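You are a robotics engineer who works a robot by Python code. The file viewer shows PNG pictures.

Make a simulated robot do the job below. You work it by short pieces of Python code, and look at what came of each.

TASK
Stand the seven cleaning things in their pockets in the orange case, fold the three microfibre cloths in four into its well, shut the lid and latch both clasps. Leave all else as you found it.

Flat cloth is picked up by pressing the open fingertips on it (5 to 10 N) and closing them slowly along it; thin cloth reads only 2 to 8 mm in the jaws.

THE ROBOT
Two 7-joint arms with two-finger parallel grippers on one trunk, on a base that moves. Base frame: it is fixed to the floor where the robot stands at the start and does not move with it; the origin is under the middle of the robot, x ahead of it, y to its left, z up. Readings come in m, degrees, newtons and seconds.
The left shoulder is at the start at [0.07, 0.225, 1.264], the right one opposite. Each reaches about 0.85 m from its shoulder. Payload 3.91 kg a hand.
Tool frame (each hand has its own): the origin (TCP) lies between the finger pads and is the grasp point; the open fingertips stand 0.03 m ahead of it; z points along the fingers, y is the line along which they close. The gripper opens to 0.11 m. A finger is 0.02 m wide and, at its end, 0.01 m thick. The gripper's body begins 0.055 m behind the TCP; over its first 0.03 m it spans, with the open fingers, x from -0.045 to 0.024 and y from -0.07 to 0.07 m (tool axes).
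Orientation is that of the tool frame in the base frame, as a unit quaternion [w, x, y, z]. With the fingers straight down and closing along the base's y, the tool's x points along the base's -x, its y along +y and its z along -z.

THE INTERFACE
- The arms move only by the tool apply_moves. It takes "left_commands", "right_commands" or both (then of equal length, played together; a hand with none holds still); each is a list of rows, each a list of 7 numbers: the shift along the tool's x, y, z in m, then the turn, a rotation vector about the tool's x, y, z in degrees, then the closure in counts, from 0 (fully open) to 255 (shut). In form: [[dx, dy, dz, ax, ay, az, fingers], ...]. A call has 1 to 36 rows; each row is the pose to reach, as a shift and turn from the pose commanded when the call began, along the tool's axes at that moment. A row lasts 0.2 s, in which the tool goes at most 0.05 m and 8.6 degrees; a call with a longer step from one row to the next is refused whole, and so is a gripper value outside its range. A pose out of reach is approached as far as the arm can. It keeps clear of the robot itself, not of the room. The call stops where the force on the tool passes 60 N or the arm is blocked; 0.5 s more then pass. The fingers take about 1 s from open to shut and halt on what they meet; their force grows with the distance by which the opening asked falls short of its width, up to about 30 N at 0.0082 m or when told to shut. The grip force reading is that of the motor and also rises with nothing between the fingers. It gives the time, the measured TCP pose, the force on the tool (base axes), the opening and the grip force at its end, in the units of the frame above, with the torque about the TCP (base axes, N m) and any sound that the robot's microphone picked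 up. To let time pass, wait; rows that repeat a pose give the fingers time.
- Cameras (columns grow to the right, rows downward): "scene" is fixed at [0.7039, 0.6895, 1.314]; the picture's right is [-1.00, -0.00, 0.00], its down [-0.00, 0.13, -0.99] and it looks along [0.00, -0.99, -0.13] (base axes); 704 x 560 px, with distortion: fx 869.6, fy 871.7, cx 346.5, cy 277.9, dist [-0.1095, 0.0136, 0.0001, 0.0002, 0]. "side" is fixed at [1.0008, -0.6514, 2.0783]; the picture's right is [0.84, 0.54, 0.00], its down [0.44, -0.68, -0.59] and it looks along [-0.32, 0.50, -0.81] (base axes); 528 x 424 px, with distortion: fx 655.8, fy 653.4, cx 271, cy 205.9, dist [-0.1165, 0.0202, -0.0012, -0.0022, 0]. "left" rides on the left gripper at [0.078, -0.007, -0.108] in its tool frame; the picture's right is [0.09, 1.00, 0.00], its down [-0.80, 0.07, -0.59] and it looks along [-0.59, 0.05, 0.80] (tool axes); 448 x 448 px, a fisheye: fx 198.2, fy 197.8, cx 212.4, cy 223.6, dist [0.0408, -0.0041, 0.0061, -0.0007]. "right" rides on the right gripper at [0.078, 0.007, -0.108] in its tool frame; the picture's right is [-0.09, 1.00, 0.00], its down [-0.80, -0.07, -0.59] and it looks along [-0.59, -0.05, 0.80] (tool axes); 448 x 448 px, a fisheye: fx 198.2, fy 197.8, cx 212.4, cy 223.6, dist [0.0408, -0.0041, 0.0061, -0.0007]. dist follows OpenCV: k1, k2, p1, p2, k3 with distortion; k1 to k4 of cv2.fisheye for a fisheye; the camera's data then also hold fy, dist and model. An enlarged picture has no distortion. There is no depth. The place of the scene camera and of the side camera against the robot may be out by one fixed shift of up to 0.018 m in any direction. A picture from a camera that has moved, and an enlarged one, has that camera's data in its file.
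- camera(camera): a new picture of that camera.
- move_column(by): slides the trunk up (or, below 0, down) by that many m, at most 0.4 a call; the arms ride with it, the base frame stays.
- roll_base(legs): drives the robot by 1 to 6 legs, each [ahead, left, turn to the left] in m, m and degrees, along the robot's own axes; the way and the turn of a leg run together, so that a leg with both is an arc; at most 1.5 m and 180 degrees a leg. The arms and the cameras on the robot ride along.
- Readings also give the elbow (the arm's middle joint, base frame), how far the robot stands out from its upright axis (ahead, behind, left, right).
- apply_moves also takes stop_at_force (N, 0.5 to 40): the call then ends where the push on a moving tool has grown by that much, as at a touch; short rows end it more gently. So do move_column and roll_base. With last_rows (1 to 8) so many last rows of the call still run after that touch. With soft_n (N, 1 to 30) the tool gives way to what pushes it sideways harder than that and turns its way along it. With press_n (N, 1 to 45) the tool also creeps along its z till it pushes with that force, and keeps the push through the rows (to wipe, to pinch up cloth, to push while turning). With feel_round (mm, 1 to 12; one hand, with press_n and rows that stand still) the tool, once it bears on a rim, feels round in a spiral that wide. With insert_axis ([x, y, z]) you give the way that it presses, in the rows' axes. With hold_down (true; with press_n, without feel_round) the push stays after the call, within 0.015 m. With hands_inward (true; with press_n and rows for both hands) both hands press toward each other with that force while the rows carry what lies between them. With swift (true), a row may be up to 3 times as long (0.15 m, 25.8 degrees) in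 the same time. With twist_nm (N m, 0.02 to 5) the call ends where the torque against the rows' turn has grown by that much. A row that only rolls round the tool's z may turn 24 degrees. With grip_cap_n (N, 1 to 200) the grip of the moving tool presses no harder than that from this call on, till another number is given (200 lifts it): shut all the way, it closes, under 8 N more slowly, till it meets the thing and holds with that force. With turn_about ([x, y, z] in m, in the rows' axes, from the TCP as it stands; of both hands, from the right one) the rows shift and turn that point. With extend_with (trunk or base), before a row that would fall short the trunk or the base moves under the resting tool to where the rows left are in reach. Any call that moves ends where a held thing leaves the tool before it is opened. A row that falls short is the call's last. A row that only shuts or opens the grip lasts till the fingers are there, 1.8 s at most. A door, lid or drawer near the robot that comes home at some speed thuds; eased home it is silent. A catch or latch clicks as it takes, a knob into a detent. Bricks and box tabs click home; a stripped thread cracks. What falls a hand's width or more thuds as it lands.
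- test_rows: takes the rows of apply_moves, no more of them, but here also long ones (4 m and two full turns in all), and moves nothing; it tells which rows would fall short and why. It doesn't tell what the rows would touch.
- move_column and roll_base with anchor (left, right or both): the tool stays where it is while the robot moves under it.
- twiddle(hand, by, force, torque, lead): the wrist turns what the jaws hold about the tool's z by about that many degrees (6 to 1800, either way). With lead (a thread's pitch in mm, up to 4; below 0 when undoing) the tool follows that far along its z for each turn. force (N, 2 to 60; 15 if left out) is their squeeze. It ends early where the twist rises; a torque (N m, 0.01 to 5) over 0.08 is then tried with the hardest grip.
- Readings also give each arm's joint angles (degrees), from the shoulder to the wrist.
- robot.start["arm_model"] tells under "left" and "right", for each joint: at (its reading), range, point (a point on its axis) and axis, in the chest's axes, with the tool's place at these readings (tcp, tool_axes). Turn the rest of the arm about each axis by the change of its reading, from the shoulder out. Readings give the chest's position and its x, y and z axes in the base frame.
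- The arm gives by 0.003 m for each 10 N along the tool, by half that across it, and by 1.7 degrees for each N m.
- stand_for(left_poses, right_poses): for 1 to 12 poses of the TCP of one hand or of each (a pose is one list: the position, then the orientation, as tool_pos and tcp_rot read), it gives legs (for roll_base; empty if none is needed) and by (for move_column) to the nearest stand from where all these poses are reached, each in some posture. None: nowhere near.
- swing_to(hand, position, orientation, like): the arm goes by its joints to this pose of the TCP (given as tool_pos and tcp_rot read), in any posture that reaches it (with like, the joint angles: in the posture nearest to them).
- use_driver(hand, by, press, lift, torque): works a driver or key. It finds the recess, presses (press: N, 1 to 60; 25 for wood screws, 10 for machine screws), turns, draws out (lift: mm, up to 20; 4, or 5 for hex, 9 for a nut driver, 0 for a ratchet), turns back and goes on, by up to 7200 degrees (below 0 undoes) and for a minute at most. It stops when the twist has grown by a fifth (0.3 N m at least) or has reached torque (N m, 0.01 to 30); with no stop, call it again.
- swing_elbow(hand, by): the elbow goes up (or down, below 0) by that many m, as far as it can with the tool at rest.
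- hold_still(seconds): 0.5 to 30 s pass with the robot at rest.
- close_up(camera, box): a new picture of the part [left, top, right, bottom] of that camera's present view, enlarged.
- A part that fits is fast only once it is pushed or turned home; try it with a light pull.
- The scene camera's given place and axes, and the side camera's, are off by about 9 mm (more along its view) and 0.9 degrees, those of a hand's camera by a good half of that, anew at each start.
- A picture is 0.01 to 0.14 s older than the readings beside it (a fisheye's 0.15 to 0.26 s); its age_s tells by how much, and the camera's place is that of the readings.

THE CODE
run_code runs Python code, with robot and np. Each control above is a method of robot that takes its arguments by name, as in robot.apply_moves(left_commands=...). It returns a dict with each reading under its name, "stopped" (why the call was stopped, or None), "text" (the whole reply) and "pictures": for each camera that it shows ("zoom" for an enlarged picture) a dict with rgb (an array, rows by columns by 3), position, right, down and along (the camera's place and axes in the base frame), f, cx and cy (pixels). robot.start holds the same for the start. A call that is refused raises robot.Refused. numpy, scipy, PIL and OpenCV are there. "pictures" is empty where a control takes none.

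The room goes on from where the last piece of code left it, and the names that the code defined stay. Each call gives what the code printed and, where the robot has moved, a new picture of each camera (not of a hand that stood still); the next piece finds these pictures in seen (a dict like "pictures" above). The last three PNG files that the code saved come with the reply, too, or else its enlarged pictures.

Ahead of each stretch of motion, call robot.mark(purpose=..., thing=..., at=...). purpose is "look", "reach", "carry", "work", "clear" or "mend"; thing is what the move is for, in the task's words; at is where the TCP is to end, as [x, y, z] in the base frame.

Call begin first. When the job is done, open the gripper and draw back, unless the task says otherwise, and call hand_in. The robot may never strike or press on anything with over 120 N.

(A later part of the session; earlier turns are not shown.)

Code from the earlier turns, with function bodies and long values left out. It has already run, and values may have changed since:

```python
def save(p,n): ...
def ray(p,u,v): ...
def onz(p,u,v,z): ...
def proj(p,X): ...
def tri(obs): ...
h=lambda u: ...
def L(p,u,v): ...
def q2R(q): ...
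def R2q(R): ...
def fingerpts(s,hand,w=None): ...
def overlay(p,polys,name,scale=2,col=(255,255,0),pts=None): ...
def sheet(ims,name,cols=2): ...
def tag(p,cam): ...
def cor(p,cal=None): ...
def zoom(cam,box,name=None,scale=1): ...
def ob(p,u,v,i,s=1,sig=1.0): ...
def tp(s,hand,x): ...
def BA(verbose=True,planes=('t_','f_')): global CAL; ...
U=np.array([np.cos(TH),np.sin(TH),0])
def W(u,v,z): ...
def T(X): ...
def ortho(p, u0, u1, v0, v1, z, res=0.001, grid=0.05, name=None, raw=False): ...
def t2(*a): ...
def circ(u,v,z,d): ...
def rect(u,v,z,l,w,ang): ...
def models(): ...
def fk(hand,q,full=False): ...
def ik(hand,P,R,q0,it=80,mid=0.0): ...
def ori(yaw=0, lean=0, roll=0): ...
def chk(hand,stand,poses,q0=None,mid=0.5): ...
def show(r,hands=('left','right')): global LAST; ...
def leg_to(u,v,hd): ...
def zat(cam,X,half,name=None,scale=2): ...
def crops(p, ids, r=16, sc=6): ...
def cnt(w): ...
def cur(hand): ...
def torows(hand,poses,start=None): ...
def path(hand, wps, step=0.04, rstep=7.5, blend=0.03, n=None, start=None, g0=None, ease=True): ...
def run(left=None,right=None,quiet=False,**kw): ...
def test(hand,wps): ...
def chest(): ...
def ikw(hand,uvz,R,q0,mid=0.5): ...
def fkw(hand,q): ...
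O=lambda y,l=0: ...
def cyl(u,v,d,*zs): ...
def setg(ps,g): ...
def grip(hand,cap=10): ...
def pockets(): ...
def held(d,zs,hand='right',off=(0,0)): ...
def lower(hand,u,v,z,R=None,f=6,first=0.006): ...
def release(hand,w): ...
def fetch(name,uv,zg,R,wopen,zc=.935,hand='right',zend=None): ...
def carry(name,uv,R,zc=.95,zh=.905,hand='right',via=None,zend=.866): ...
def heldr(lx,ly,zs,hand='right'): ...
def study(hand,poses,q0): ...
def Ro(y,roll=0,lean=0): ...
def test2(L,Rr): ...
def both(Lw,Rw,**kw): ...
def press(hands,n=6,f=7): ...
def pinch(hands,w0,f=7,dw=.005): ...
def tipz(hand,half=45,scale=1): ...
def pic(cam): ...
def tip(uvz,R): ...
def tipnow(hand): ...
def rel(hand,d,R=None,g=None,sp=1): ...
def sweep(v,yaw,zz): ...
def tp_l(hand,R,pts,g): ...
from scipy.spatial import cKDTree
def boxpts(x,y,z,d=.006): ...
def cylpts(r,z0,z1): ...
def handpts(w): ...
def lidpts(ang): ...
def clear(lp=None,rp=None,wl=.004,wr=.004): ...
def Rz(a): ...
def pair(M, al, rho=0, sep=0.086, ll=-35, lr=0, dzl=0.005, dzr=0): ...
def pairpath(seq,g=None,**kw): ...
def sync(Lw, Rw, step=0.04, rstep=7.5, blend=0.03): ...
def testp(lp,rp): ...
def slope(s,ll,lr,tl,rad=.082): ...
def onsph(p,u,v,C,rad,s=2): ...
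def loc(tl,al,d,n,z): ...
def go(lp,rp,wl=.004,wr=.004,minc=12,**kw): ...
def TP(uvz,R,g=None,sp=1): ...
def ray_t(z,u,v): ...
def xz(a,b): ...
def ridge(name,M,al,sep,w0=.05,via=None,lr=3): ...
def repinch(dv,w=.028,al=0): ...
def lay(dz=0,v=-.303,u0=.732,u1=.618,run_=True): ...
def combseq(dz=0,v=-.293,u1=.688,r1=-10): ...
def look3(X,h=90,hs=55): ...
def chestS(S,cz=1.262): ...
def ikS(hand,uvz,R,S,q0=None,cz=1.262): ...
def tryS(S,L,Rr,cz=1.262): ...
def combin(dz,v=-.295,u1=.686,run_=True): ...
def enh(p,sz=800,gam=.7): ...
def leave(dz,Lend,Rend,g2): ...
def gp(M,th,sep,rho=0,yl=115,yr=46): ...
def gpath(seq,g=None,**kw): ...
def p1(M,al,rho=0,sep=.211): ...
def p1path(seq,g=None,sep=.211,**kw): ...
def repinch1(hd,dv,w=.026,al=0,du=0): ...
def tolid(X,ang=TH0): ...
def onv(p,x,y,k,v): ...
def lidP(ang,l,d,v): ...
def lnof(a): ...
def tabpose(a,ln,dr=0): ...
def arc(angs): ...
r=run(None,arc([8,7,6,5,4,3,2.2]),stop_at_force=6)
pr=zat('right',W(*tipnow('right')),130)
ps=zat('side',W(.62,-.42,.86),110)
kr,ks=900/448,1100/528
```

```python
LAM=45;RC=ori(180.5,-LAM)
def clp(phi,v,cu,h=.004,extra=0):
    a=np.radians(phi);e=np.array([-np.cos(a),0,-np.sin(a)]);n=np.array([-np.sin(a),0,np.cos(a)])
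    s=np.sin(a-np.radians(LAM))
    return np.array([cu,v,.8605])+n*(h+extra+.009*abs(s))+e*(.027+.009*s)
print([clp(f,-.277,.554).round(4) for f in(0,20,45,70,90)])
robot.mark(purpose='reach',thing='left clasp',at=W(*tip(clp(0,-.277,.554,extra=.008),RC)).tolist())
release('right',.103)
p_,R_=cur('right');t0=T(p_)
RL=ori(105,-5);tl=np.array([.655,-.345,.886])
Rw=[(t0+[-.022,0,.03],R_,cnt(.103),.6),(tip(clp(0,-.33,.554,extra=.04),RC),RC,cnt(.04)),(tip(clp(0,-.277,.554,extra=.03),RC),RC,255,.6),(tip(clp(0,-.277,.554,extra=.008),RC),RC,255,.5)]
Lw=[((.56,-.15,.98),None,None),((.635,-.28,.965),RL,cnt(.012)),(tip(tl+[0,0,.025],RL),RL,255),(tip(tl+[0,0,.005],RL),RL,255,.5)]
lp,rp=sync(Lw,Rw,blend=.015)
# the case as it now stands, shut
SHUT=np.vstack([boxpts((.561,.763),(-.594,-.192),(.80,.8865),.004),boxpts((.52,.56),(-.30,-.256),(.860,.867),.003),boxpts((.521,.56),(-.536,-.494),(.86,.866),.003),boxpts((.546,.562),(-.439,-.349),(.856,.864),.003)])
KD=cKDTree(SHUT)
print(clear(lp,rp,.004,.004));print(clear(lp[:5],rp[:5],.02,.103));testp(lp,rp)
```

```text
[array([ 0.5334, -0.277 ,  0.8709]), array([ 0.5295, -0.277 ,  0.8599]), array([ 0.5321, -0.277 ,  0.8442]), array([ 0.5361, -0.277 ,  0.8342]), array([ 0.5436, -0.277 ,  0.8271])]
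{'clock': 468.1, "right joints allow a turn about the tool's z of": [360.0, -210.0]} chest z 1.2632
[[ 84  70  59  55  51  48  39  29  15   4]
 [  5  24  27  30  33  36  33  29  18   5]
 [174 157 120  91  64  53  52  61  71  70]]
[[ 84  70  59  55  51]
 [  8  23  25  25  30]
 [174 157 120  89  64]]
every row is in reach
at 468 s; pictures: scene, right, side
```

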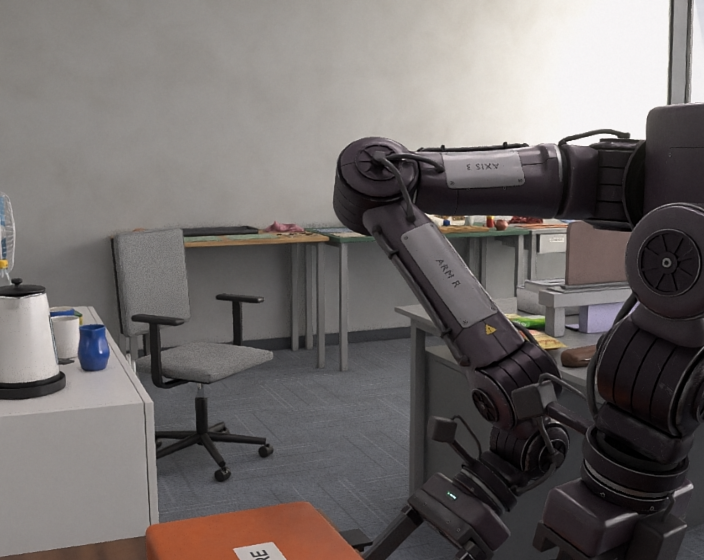

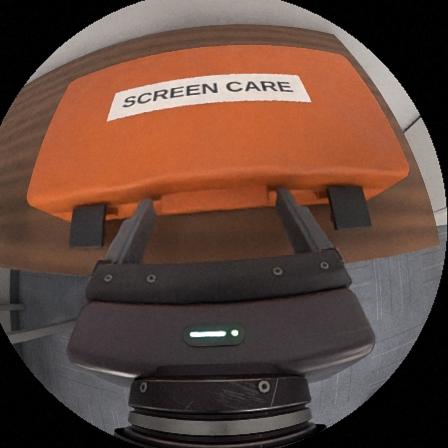

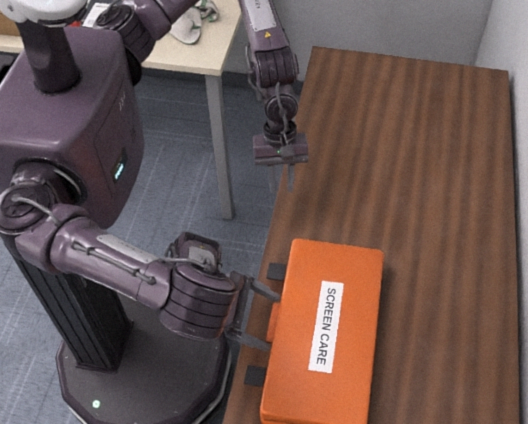

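```python
import inspect
print(len(lp),len(rp))
for h in ('left','right'):
    print(h,cur(h))
print(T(lp[-1][0]),T(rp[-1][0]),lp[-1][2],rp[-1][2])
for a,b in zip(lp,rp): print(np.round(T(a[0]),3),a[2],np.round(T(b[0]),3),b[2])
```

```text
10 10
left (array([0.5245, 0.0883, 0.9804]), array([[ 0.5809, -0.7995,  0.1527],
       [-0.7728, -0.6006, -0.2049],
       [ 0.2555,  0.001 , -0.9668]]))
right (array([ 0.6388, -0.1671,  0.8761]), array([[ 0.5843,  0.3816,  0.7162],
       [ 0.2385, -0.9243,  0.2979],
       [ 0.7757, -0.0033, -0.6311]]))
[ 0.6543 -0.3425  0.9209] [ 0.5122 -0.2772  0.9001] 255 255
[ 0.536 -0.129  0.98 ] 194.72727272727275 [ 0.521 -0.394  0.889] 16.227272727272748
[ 0.56  -0.151  0.98 ] 194.85459425485374 [ 0.509 -0.393  0.905] 16.800219601387187
[ 0.579 -0.182  0.976] 202.7992983138671 [ 0.509 -0.378  0.913] 52.55138786694741
[ 0.597 -0.214  0.973] 210.7440023728805 [ 0.51  -0.363  0.919] 88.30255613250763
[ 0.615 -0.246  0.969] 218.68870643189385 [ 0.511 -0.347  0.925] 124.05372439806786
[ 0.633 -0.277  0.965] 226.63341049090724 [ 0.512 -0.331  0.931] 159.80489266362807
[ 0.642 -0.304  0.956] 237.81926998953182 [ 0.512 -0.31   0.928] 197.7308999651061
[ 0.65  -0.33   0.946] 249.2454490321631 [ 0.512 -0.288  0.924] 235.81816344054363
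[ 0.654 -0.342  0.933] 255.0 [ 0.512 -0.277  0.913] 255.0
[ 0.654 -0.342  0.921] 255 [ 0.512 -0.277  0.9  ] 255
at 468 s; pictures: none, as the robot has not moved
```

```python
robot.mark(purpose="reach",thing="left clasp",at=[float(x) for x in rp[-1][0]])
r=run(lp,rp)
print(tipnow('left'),tipnow('right'))
ims=[enh(zat('side',W(.55,-.39,.86),.26,'a'),700,0.8) if False else None]
```

```text
l uvz [ 0.6539 -0.3434  0.921 ] z-ax [ 0.017 -0.083 -0.996] y-ang -165.2 F [-1.8  0.1 -1.3] w 0.0 g 23.4 q [  97   -8 -121   62  -59   21  -90] el [ 0.48 -0.1   1.29]
r uvz [ 0.5136 -0.2773  0.9001] z-ax [ 0.703 -0.001 -0.711] y-ang -90.0 F [1.9 0.6 0.4] w 0.0423 g 0.4 q [ 37  25 -76 117 -64 -92 -39] el [ 0.36 -0.6   1.04]
{'clock': 471.2, "left joints allow a turn about the tool's z of": [100.0, -280.0], "right joints allow a turn about the tool's z of": [310.0, -140.0]} chest z 1.2634
[ 0.6544 -0.3459  0.8911] [ 0.5347 -0.2773  0.8788]
at 471 s; pictures: scene, right, left, side
```

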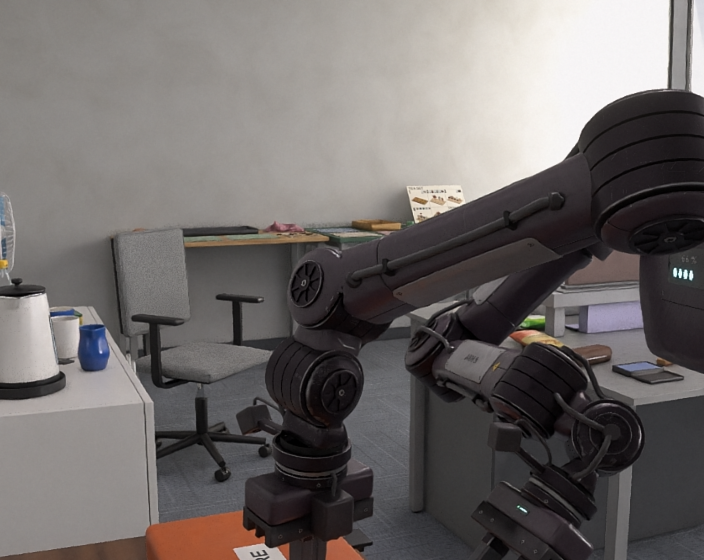

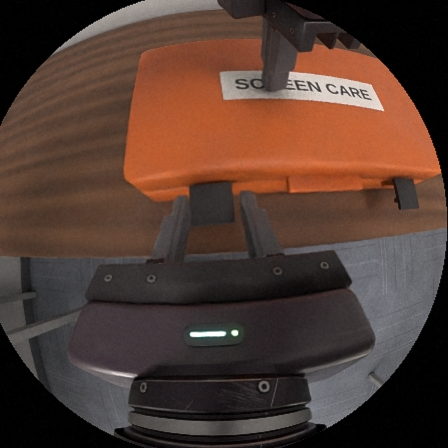

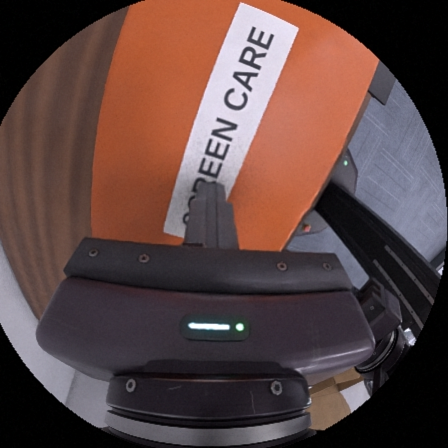

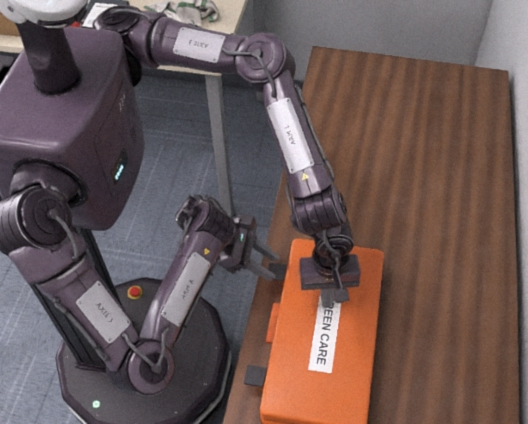

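```python
r=robot.camera(camera='right');print(r['text'][:1500])
p=zat('right',W(.54,-.277,.865),70)
q=zat('side',W(.54,-.3,.865),70)
sheet([enh(p,700),enh(q,700)],'a.png')
```

```text
taken
at 473 s; pictures: a.png
```

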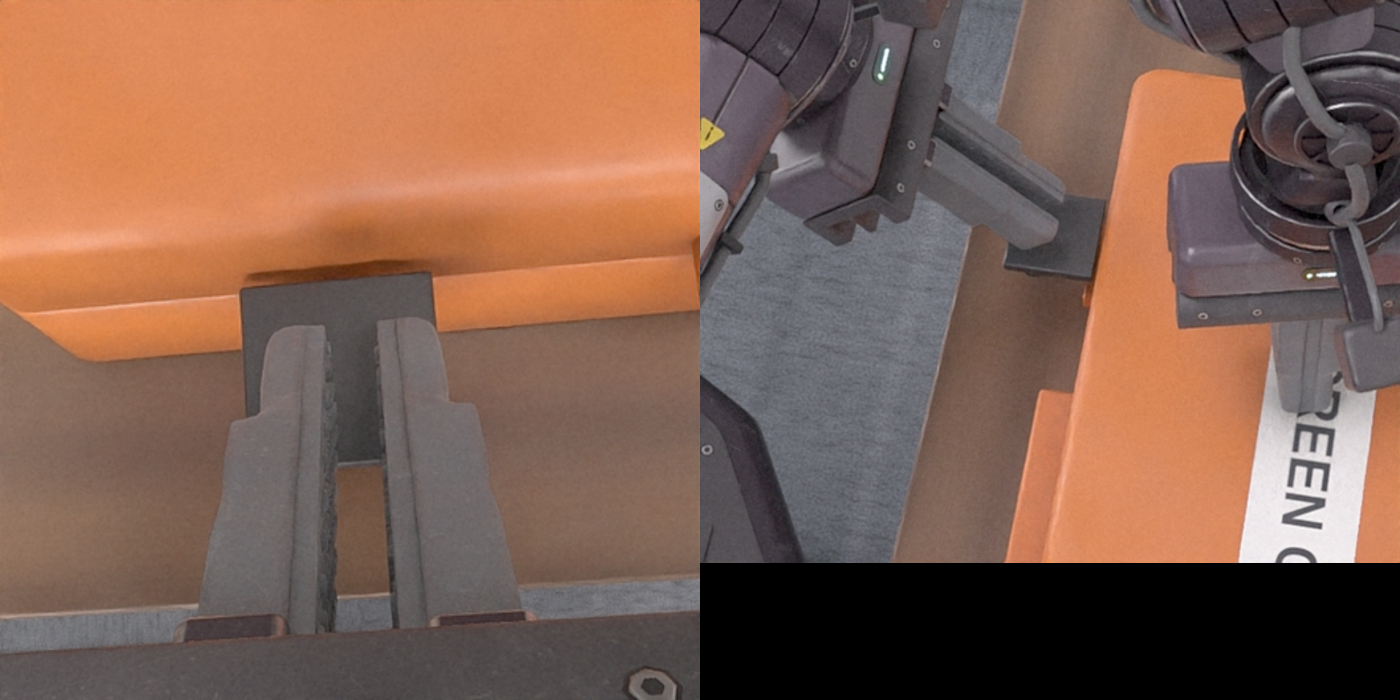

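```python
robot.mark(purpose="work",thing="lid (hold it down)",at=[float(x) for x in W(.654,-.343,.912)])
r=robot.apply_moves(left_commands=[[0,0,0,0,0,0,255]]*4,press_n=22,hold_down=True)
show(r);print(r['text'][:600]);print(tipnow('left'),tipnow('right'))
for ph in (0,15,30,45,60,70,80,90): print(ph,clp(ph,-.277,.554).round(4))
print(LAM)
```

```text
l uvz [ 0.6543 -0.3436  0.9172] z-ax [ 0.022 -0.079 -0.997] y-ang -165.1 F [-6.4  2.  22.8] w 0.0 g 23.1 q [  96   -9 -121   60  -59   21  -91] el [ 0.48 -0.11  1.29]
r uvz [ 0.5118 -0.277   0.9015] z-ax [ 0.705  0.001 -0.709] y-ang -89.9 F [ 1.7 -0.5 -0.5] w 0.0 g 0.1 q [ 37  25 -76 117 -64 -91 -38] el [ 0.36 -0.6   1.04]
{'clock': 473.9, "left joints allow a turn about the tool's z of": [100.0, -280.0]} chest z 1.2637
clock: 473.9
left_tool_pos: [0.7354, -0.0735, 0.9172]
left_tcp_rot: [0.018, 0.894, -0.447, 0.037]
left_wrist_force: [-6.7, -0.5, 22.8]
left_mean force: [-5.03, -0.27, 14.09]
left_still pressing with: 22
left_torque: [0.19, -0.15, 0.04]
left_width: 0.0
left_grasp_force: 23.1
left_joint angles: [96.3, -9.2, -121.4, 60.0, -59.0, 21.2, -91.0]
left_elbow: [0.487, 0.083, 1.286]
right_tool_pos: [0.5783, -0.0651, 0.9015]
right_tcp_rot: [-0.073, 0.907, 0.177, 0.374]
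right_wrist_force: [1.7, 0.2, -0.5]
right_mean force: [1.73, 0.32, -0.42]
right_torque: [0.18, 0.25, -0.02]
right_width: 0.0
right_grasp_f
[ 0.655  -0.346   0.8873] [ 0.5329 -0.277   0.8802]
0 [ 0.5334 -0.277   0.8709]
15 [ 0.5301 -0.277   0.8629]
30 [ 0.5295 -0.277   0.8536]
45 [ 0.5321 -0.277   0.8442]
60 [ 0.5339 -0.277   0.8383]
70 [ 0.5361 -0.277   0.8342]
80 [ 0.5394 -0.277   0.8304]
90 [ 0.5436 -0.277   0.8271]
45
at 474 s; pictures: scene, right, left, side
```

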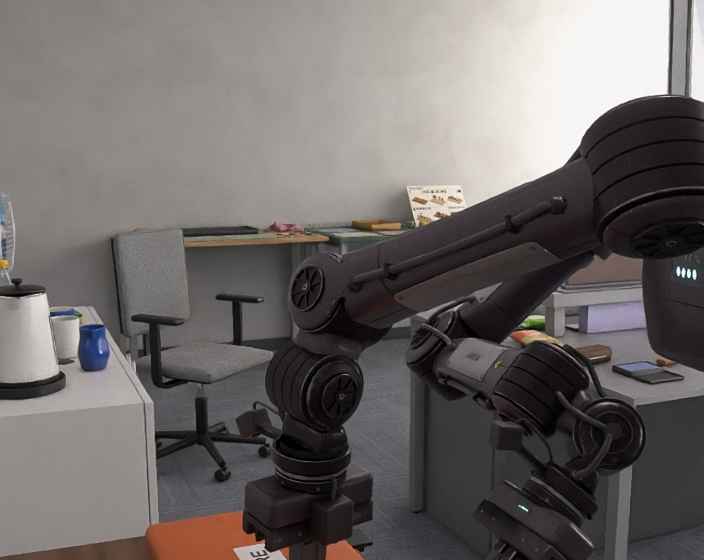

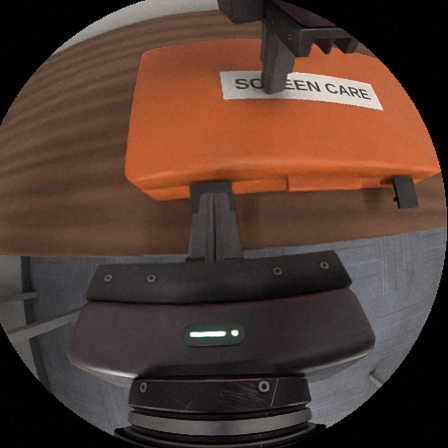

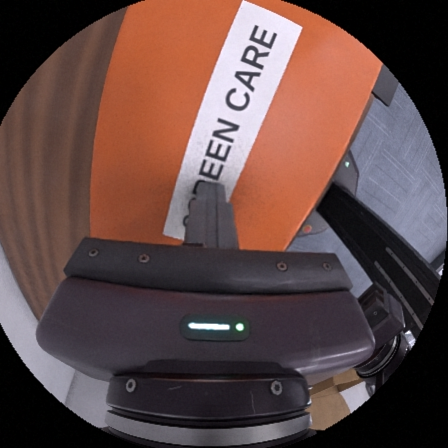

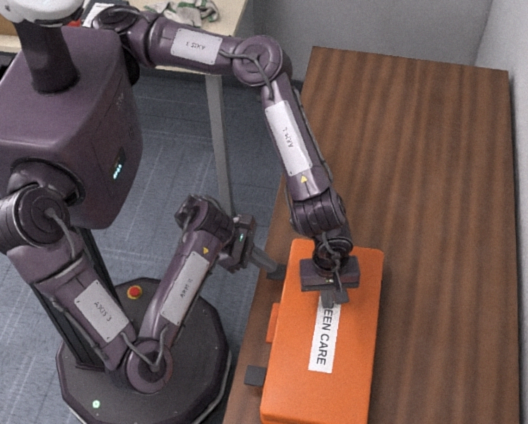

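```python
def clasp_rows(v,cu,phis=(0,15,30,45,60,70,78,85,90),more=(.0015,.003,.0045)):
    pts=[clp(ph,v,cu) for ph in phis]
    pts+= [pts[-1]+np.array([d,0,0]) for d in more]
    return [(W(*tip(p,RC)),RC,255) for p in pts]
rr=clasp_rows(-.277,.554)
robot.mark(purpose="work",thing="left clasp",at=[float(x) for x in rr[-1][0]])
r=run(None,rr,stop_at_force=22)
print(r['text'][-900:]);print(tipnow('right'))
p=zat('right',W(.55,-.277,.85),70)
q=zat('side',W(.54,-.3,.865),70)
sheet([enh(p,700),enh(q,700)],'a.png')
```

```text
r uvz [ 0.5187 -0.2758  0.8477] z-ax [ 0.7    0.01  -0.714] y-ang -89.0 F [-16.    0.3   0.3] w 0.0 g 0.1 q [  58   22 -102  109  -57  -80  -23] el [ 0.43 -0.58  1.11]
{'clock': 477.3, "right joints allow a turn about the tool's z of": [360.0, -190.0]} chest z 1.2636
tcp_rot: [0.016, 0.894, -0.446, 0.039]
left_wrist_force: [-4.3, 0.6, 21.0]
left_still pressing with: 22
left_torque: [0.28, -0.27, 0.01]
left_width: 0.0
left_grasp_force: 23.6
left_joint angles: [96.1, -9.5, -121.7, 59.4, -58.9, 21.3, -91.1]
left_elbow: [0.488, 0.082, 1.285]
right_tool_pos: [0.5842, -0.0614, 0.8477]
right_tcp_rot: [-0.074, 0.907, 0.185, 0.371]
right_wrist_force: [-15.0, -5.7, 0.3]
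right_torque: [0.06, 0.35, -0.14]
right_width: 0.0
right_grasp_force: 0.1
right_joint angles: [57.9, 21.6, -102.4, 108.6, -56.7, -79.7, -22.7]
right_elbow: [0.618, -0.379, 1.108]
right joints allow a turn about the tool's z of: [360.0, -190.0]
trunk travel left (down, up): [-0.758, 0.182]
robot x, y, heading: [0.2102, -0.2041, 21.9]
stands out: [0.59, 0.26, 0.29, 0.38]
chest position: [0.2101, -0.2024, 1.2636]
chest axes: [[0.9266, 0.376, 0.0012], [-0.376, 0.9266, 0.0], [-0.0011, -0.0005, 1.0]]
[ 0.5397 -0.2755  0.8263]
at 477 s; pictures: scene, right, side, a.png
```

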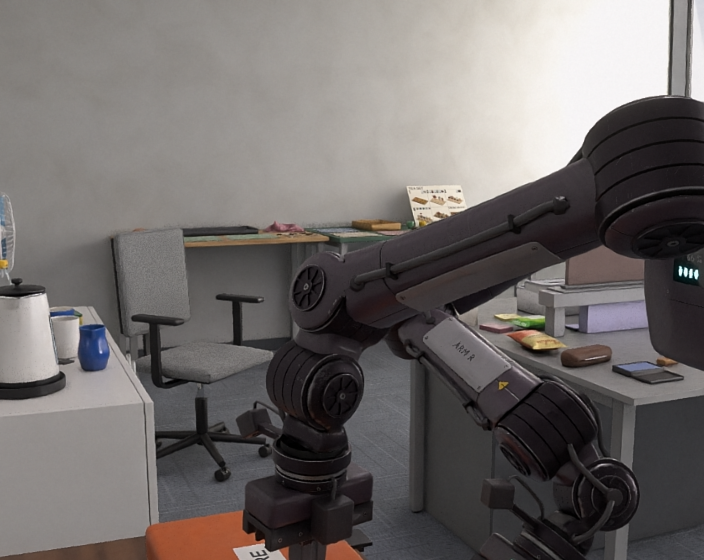

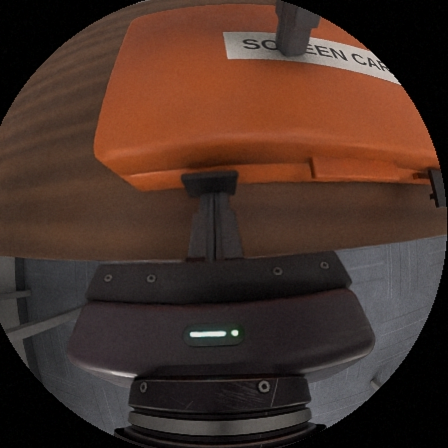

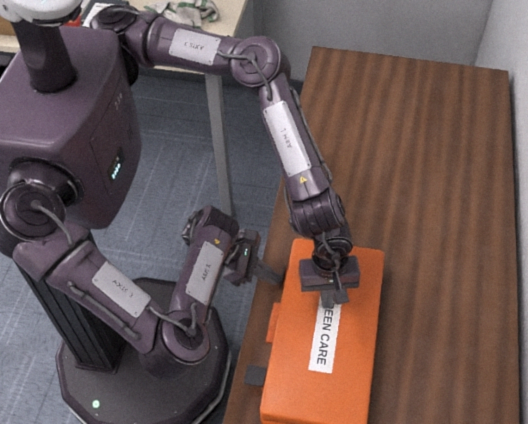

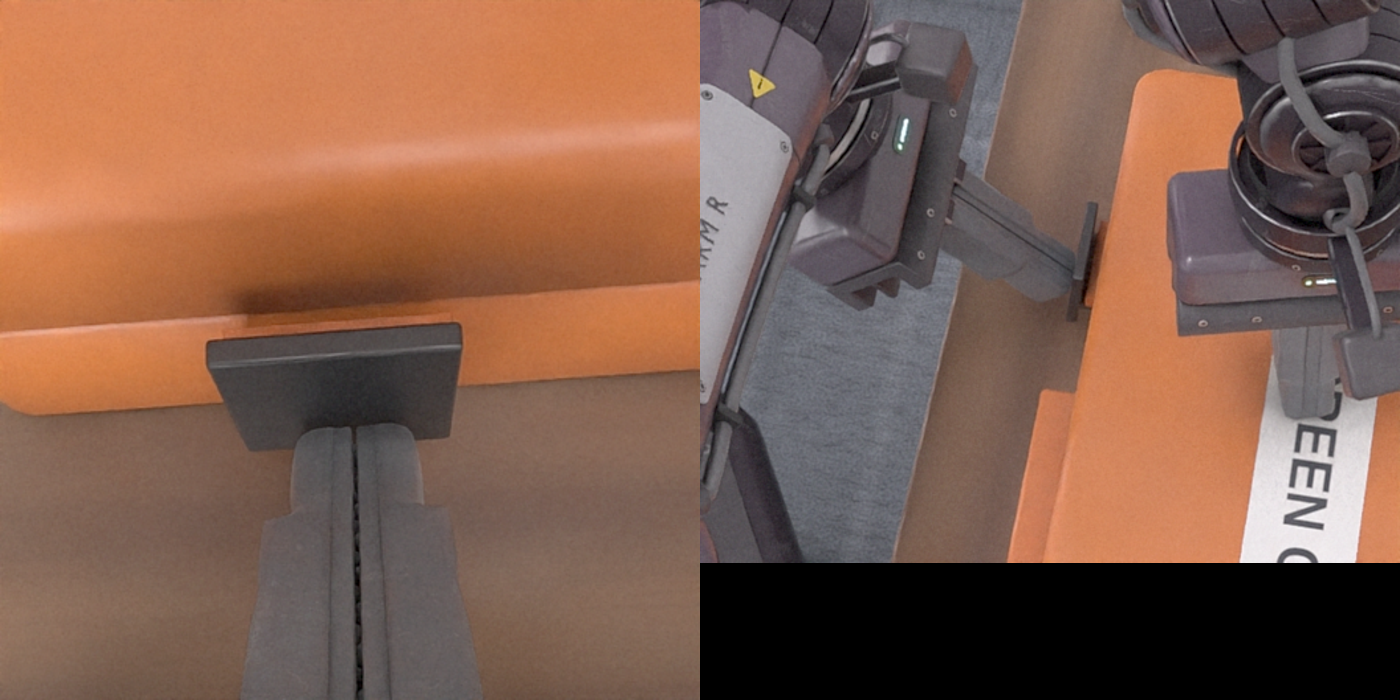

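```python
print(r['text']);print(r.keys())
P1=zat('right',W(.552,-.277,.848),38)
P2=zat('side',W(.552,-.277,.848),44)
sheet([enh(P1,800,.55),enh(P2,800,.55)],'a.png')
print(P1['rgb'].shape,P2['rgb'].shape)
```

```text
clock: 477.3
left_tool_pos: [0.7357, -0.0735, 0.9172]
left_tcp_rot: [0.016, 0.894, -0.446, 0.039]
left_wrist_force: [-4.3, 0.6, 21.0]
left_still pressing with: 22
left_torque: [0.28, -0.27, 0.01]
left_width: 0.0
left_grasp_force: 23.6
left_joint angles: [96.1, -9.5, -121.7, 59.4, -58.9, 21.3, -91.1]
left_elbow: [0.488, 0.082, 1.285]
right_tool_pos: [0.5842, -0.0614, 0.8477]
right_tcp_rot: [-0.074, 0.907, 0.185, 0.371]
right_wrist_force: [-15.0, -5.7, 0.3]
right_torque: [0.06, 0.35, -0.14]
right_width: 0.0
right_grasp_force: 0.1
right_joint angles: [57.9, 21.6, -102.4, 108.6, -56.7, -79.7, -22.7]
right_elbow: [0.618, -0.379, 1.108]
right joints allow a turn about the tool's z of: [360.0, -190.0]
trunk travel left (down, up): [-0.758, 0.182]
robot x, y, heading: [0.2102, -0.2041, 21.9]
stands out: [0.59, 0.26, 0.29, 0.38]
chest position: [0.2101, -0.2024, 1.2636]
chest axes: [[0.9266, 0.376, 0.0012], [-0.376, 0.9266, 0.0], [-0.0011, -0.0005, 1.0]]
dict_keys(['stopped', 'text', 'clock', 'left_tool_pos', 'left_tcp_rot', 'left_wrist_force', 'left_still pressing with', 'left_torque', 'left_width', 'left_grasp_force', 'left_joint angles', 'left_elbow', 'right_tool_pos', 'right_tcp_rot', 'right_wrist_force', 'right_torque', 'right_width', 'right_grasp_force', 'right_joint angles', 'right_elbow', "right joints allow a turn about the tool's z of", 'trunk travel left (down, up)', 'robot x, y, heading', 'stands out', 'chest position', 'chest axes', 'pictures'])
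(448, 448, 3) (425, 528, 3)
at 477 s; pictures: a.png
```

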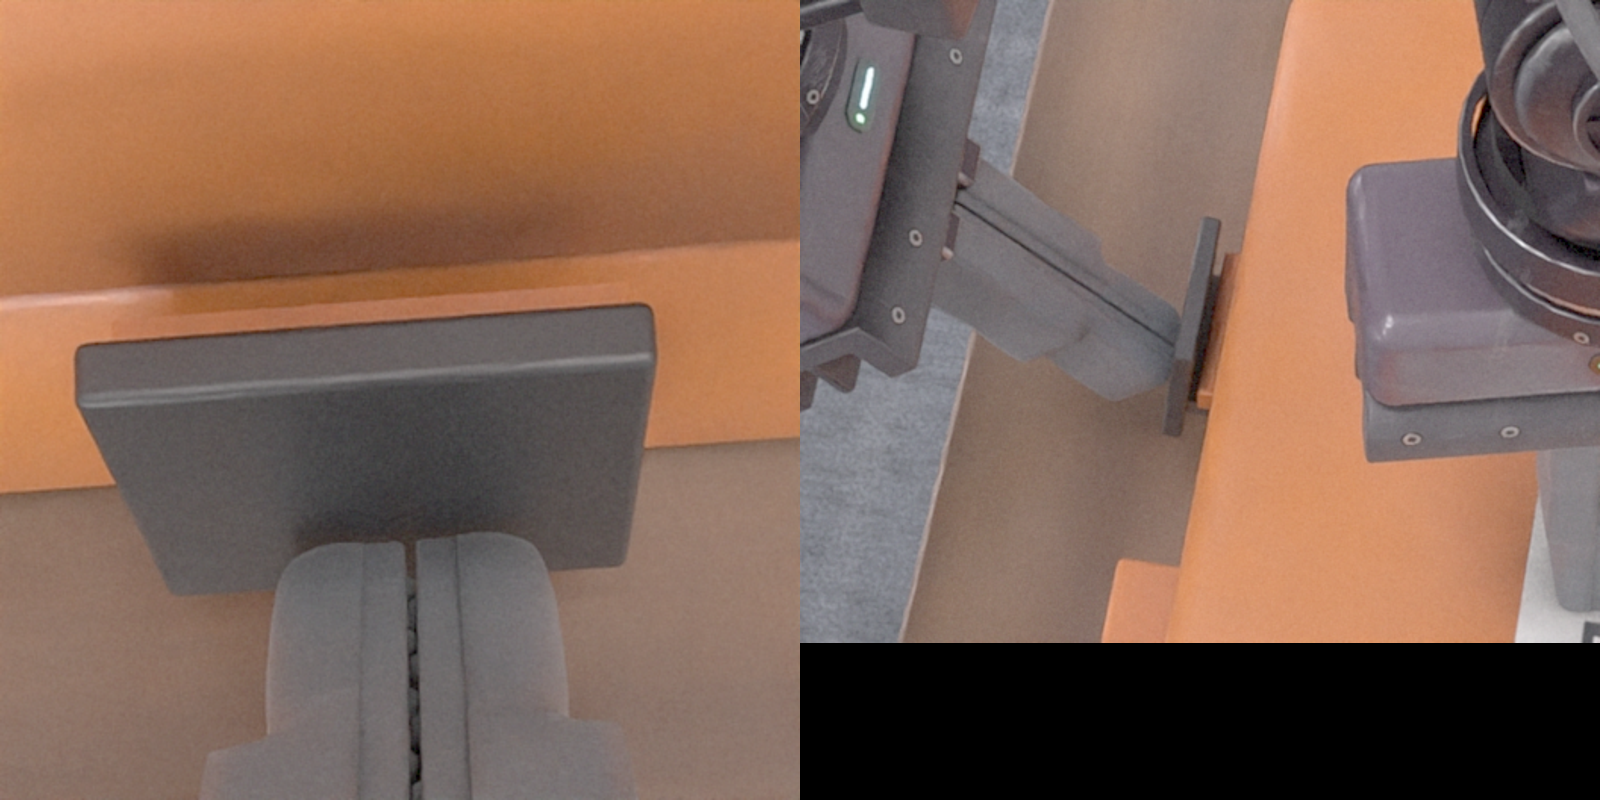

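```python
s1=800/448;s2=800/528
print('top outer near',t2((P1,653,355,s1),(P2,375,358,s2)))
print('top inner near',t2((P1,650,305,s1),(P2,392,360,s2)))
print('bot outer near',t2((P1,624,566,s1),(P2,365,433,s2)))
print('top outer far',t2((P1,80,407,s1),(P2,405,217,s2)))
# monocular: 40 mm wide edges
def ray(p,x,y,s):
    c=cor(p);d=np.array(c['right'])*((x+.5)/s-.5-c['cx'])/c['f']+np.array(c['down'])*((y+.5)/s-.5-c['cy'])/c['f']+np.array(c['along'])
    return T(np.array(c['position'])),T(d) 
def edge(p,a,b,s,w=.04):
    o,d1=ray(p,*a,s);_,d2=ray(p,*b,s)
    e1=d1/d1[2];e2=d2/d2[2];k=-w/np.linalg.norm(e1-e2)
    return (o+k*e1).round(4),(o+k*e2).round(4)
print(edge(P1,(79,407),(655,355),s1));print(edge(P1,(173,597),(626,566),s1))
```

```text
top outer near (array([ 0.5501, -0.2948,  0.8609]), 0.7)
top inner near (array([ 0.5539, -0.2947,  0.8607]), 0.4)
bot outer near (array([ 0.5469, -0.2947,  0.8228]), 0.1)
top outer far (array([ 0.5496, -0.2559,  0.8608]), 0.0)
(array([ 0.5512, -0.255 ,  0.8567]), array([ 0.5523, -0.295 ,  0.8567]))
(array([ 0.5478, -0.2552,  0.8189]), array([ 0.5481, -0.2952,  0.8189]))
at 477 s; pictures: none, as the robot has not moved
```

```python
p0,R0=cur('right')
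rr=[(p0+U*.0015*k,R0,255) for k in range(1,8)]
robot.mark(purpose="work",thing="left clasp",at=[float(x) for x in p0+U*.004])
r=run(None,rr,stop_at_force=18)
print([l for l in r['text'].split('\n') if 'sound' in l or 'click' in l or 'stop' in l]);print(tipnow('right'),tipnow('left'),T(r['left_wrist_force']))
P1=zat('right',W(.552,-.277,.848),38)
P2=zat('side',W(.552,-.277,.848),44)
sheet([enh(P1,800,.55),enh(P2,800,.55)],'a.png')
```

```text
r uvz [ 0.5281 -0.2766  0.8466] z-ax [ 0.697  0.011 -0.717] y-ang -88.9 F [-19.1   1.   -1.9] w 0.0 g 0.1 q [  60   21 -104  108  -56  -77  -23] el [ 0.44 -0.58  1.12]
{'clock': 479.3, "right joints allow a turn about the tool's z of": [360.0, -180.0], 'heard': 'click'} chest z 1.2635
['heard: click']
[ 0.5491 -0.2763  0.8251] [ 0.6579 -0.347   0.8873] [-0.0909  0.576  21.2   ]
at 479 s; pictures: scene, right, side, a.png
```

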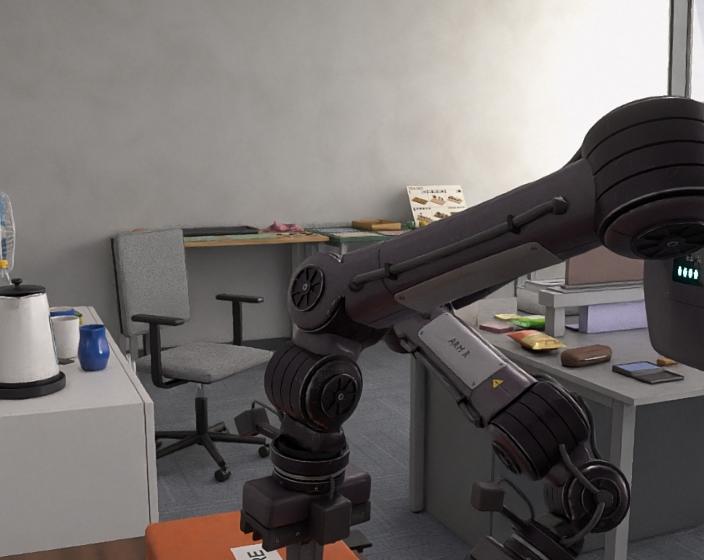

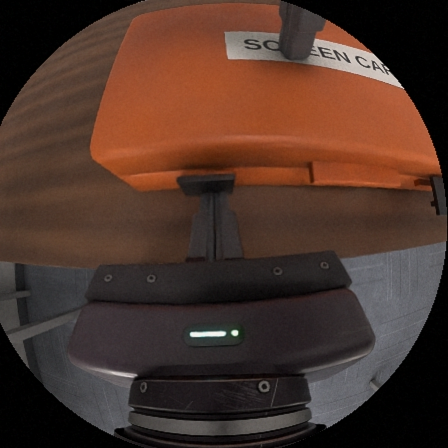

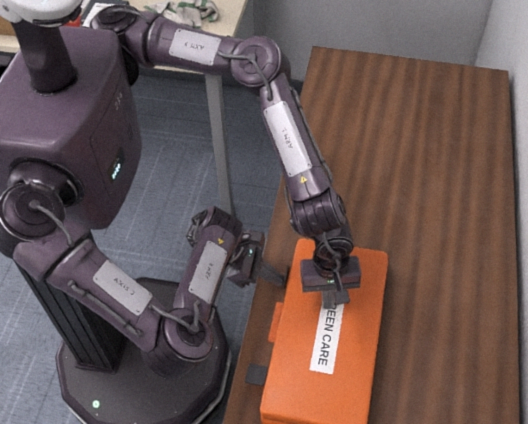

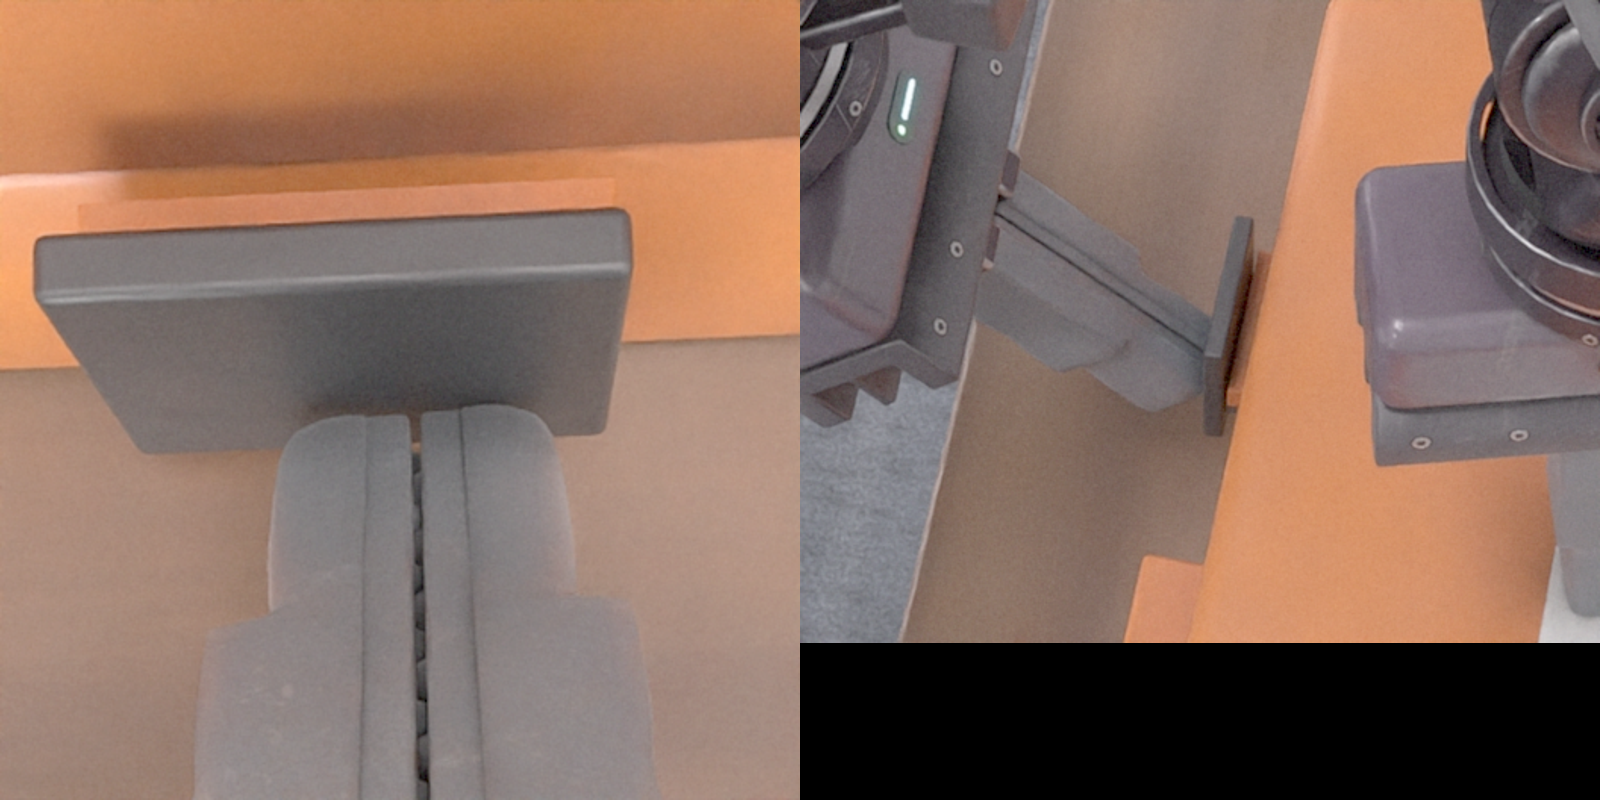

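```python
print('top outer near',t2((P1,630,263,s1),(P2,405,356,s2)))
print('bot outer near',t2((P1,604,435,s1),(P2,404,433,s2)))
print(edge(P1,(37,305),(633,262),s1));print(edge(P1,(143,455),(606,435),s1))
Q1=zat('right',W(.54,-.515,.86),30)
Q2=zat('side',W(.54,-.515,.86),40)
Q3=zat('left',W(.54,-.515,.86),40)
sheet([enh(Q1,700,.55),enh(Q2,700,.55),enh(Q3,700,.55)],'a.png',3)
for X in [(.556,-.535,.8645),(.52,-.535,.8645),(.52,-.495,.8645),(.556,-.495,.8645)]:
    print(X,[np.round((proj(cor(q),W(*X))[0]+.5)*700/q['rgb'].shape[1]-.5) for q in (Q1,Q2,Q3)])
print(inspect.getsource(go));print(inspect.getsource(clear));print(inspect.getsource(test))
for yaw in (105,120,135):
    for vv in (-.46,-.49):
        R=ori(yaw,-5);print(yaw,vv);test('left',[(tip((.66,vv,.90),R),R)])
```

```text
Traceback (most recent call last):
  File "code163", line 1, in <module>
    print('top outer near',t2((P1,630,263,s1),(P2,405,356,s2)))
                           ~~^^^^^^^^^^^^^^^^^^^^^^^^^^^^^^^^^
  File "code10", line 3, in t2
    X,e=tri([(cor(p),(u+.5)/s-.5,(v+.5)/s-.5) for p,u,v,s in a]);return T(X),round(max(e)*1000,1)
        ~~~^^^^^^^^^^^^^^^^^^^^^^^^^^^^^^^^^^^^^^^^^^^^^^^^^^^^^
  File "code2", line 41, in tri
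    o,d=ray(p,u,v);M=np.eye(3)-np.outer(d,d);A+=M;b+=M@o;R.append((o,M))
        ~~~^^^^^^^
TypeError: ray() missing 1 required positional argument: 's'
at 479 s; pictures: none, as the robot has not moved
```

```python
import linecache,re
src=''.join(linecache.getlines('code2'))
m=re.search(r'def ray\(.*?(?=\ndef )',src,re.S);print(m.group(0))
ray2=ray
exec(m.group(0),globals())
def edge(p,a,b,s,w=.04):
    o,d1=ray2(p,*a,s);_,d2=ray2(p,*b,s)
    e1=d1/d1[2];e2=d2/d2[2];k=-w/np.linalg.norm(e1-e2)
    return (o+k*e1).round(4),(o+k*e2).round(4)
print('top outer near',t2((P1,630,263,s1),(P2,405,356,s2)))
print('bot outer near',t2((P1,604,435,s1),(P2,404,433,s2)))
print(edge(P1,(37,305),(633,262),s1));print(edge(P1,(143,455),(606,435),s1))
Q1=zat('right',W(.54,-.515,.86),30)
Q2=zat('side',W(.54,-.515,.86),40)
Q3=zat('left',W(.54,-.515,.86),40)
sheet([enh(Q1,700,.55),enh(Q2,700,.55),enh(Q3,700,.55)],'a.png',3)
for X in [(.556,-.535,.8645),(.52,-.535,.8645),(.52,-.495,.8645),(.556,-.495,.8645)]:
    print(X,[np.round((proj(cor(q),W(*X))[0]+.5)*700/q['rgb'].shape[1]-.5) for q in (Q1,Q2,Q3)])
for yaw in (105,120,135):
    for vv in (-.46,-.49):
        R=ori(yaw,-5);print(yaw,vv);test('left',[(tip((.66,vv,.90),R),R)])
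```

```text
top outer near (array([ 0.5568, -0.293 ,  0.8607]), 0.6)
bot outer near (array([ 0.5563, -0.293 ,  0.8229]), 0.3)
(array([ 0.5583, -0.2532,  0.8572]), array([ 0.5587, -0.2932,  0.8572]))
(array([ 0.5585, -0.2533,  0.8182]), array([ 0.5578, -0.2933,  0.8182]))
(0.556, -0.535, 0.8645) [array([720., 290.]), array([401., 369.]), array([436., 276.])]
(0.52, -0.535, 0.8645) [array([739., 341.]), array([245., 340.]), array([540., 367.])]
(0.52, -0.495, 0.8645) [array([673., 345.]), array([282., 175.]), array([355., 586.])]
(0.556, -0.495, 0.8645) [array([657., 294.]), array([436., 202.]), array([258., 522.])]
105 -0.46
left hand would fall short: row 1 (row 1: the arm would meet the robot's body; short by 0.06 m and 0.0 degrees; no clear posture reaches the last pose from here; it does with the base 0.0 m ahead and -0.1 to the left; it does with the tool turned by [-2.0, -15.0, 1.0] degrees about the base axes; with extend_with the robot looks for a place from which the rows are in reach)
105 -0.49
left hand would fall short: row 1 (row 1: the arm would meet the robot's body; short by 0.091 m and 0.0 degrees; no clear posture reaches the last pose from here; it does with the base 0.0 m ahead and -0.1 to the left; it does with the tool turned by [-4.0, -30.0, 2.0] degrees about the base axes; with extend_with the robot looks for a place from which the rows are in reach)
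120 -0.46
left hand would fall short: row 1 (row 1: the arm would meet the robot's body; short by 0.059 m and 8.0 degrees; no clear posture reaches the last pose from here; it does with the base 0.0 m ahead and -0.1 to the left; it does with the tool turned by [-9.0, -12.0, 0.0] degrees about the base axes; with extend_with the robot looks for a place from which the rows are in reach)
120 -0.49
left hand would fall short: row 1 (row 1: the arm would meet the robot's body; short by 0.09 m and 9.0 degrees; no clear posture reaches the last pose from here; it does with the base 0.0 m ahead and -0.1 to the left; it does with the tool turned by [-18.0, -24.0, 0.0] degrees about the base axes; with extend_with the robot looks for a place from which the rows are in reach)
135 -0.46
left hand would fall short: row 1 (row 1: the arm would meet the robot's body; short by 0.06 m and 16.0 degrees; no clear posture reaches the last pose from here; it does with the base 0.0 m ahead and -0.1 to the left; it does with the tool turned by [-6.0, -14.0, 0.0] degrees about the base axes; with extend_with the robot looks for a place from which the rows are in reach)
135 -0.49
left hand would fall short: row 1 (row 1: the arm would meet the robot's body; short by 0.09 m and 19.0 degrees; no clear posture reaches the last pose from here; it does with the base 0.0 m ahead and -0.1 to the left; it does with the tool turned by [-12.0, -28.0, 0.0] degrees about the base axes; with extend_with the robot looks for a place from which the rows are in reach)
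at 479 s; pictures: scene, side
```

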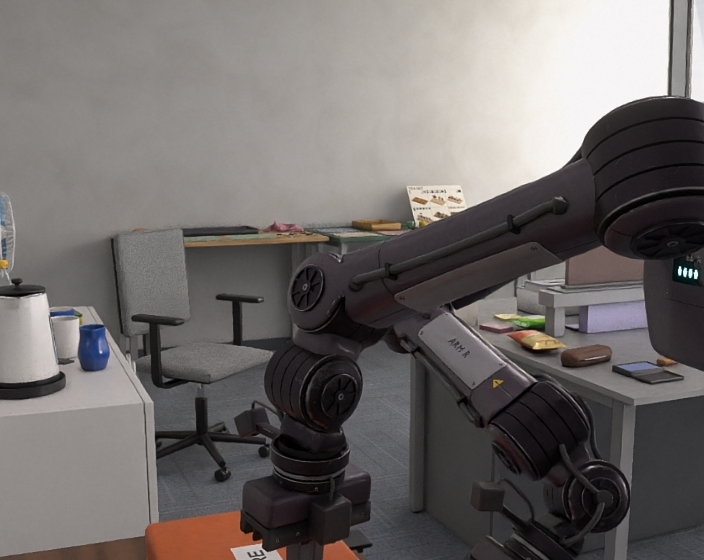

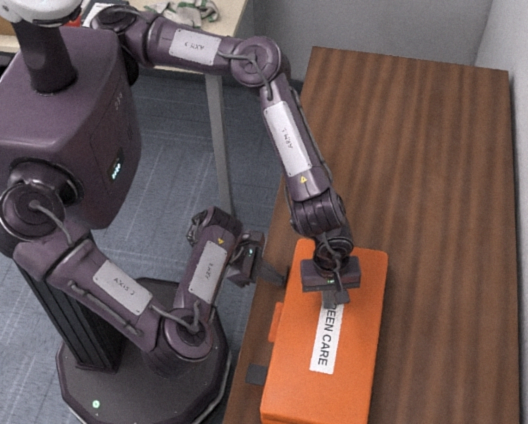

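View /a.png

```text
The path /a.png does not exist. Please provide a valid path.
```

```python
sheet([enh(Q1,700,.55),enh(Q2,700,.55),enh(Q3,700,.55)],'a.png',3)
```

```text
at 479 s; pictures: none, as the robot has not moved
```

```python
Q1=zat('right',W(.54,-.50,.86),36)
Q2=zat('side',W(.54,-.515,.86),40)
Q3=zat('left',W(.54,-.515,.86),40)
sheet([enh(Q1,700,.55),enh(Q2,700,.55),enh(Q3,700,.55)],'b1.png',3)
for X in [(.556,-.535,.8645),(.52,-.535,.8645),(.52,-.495,.8645),(.556,-.495,.8645)]:
    print(X,[np.round((proj(cor(q),W(*X))[0]+.5)*700/q['rgb'].shape[1]-.5) for q in (Q1,Q2,Q3)])
import os;print(os.getcwd())
```

```text
(0.556, -0.535, 0.8645) [array([720., 290.]), array([401., 369.]), array([436., 276.])]
(0.52, -0.535, 0.8645) [array([739., 341.]), array([245., 340.]), array([540., 367.])]
(0.52, -0.495, 0.8645) [array([673., 345.]), array([282., 175.]), array([355., 586.])]
(0.556, -0.495, 0.8645) [array([657., 294.]), array([436., 202.]), array([258., 522.])]
/workdir/runs/start0
at 479 s; pictures: none, as the robot has not moved
```

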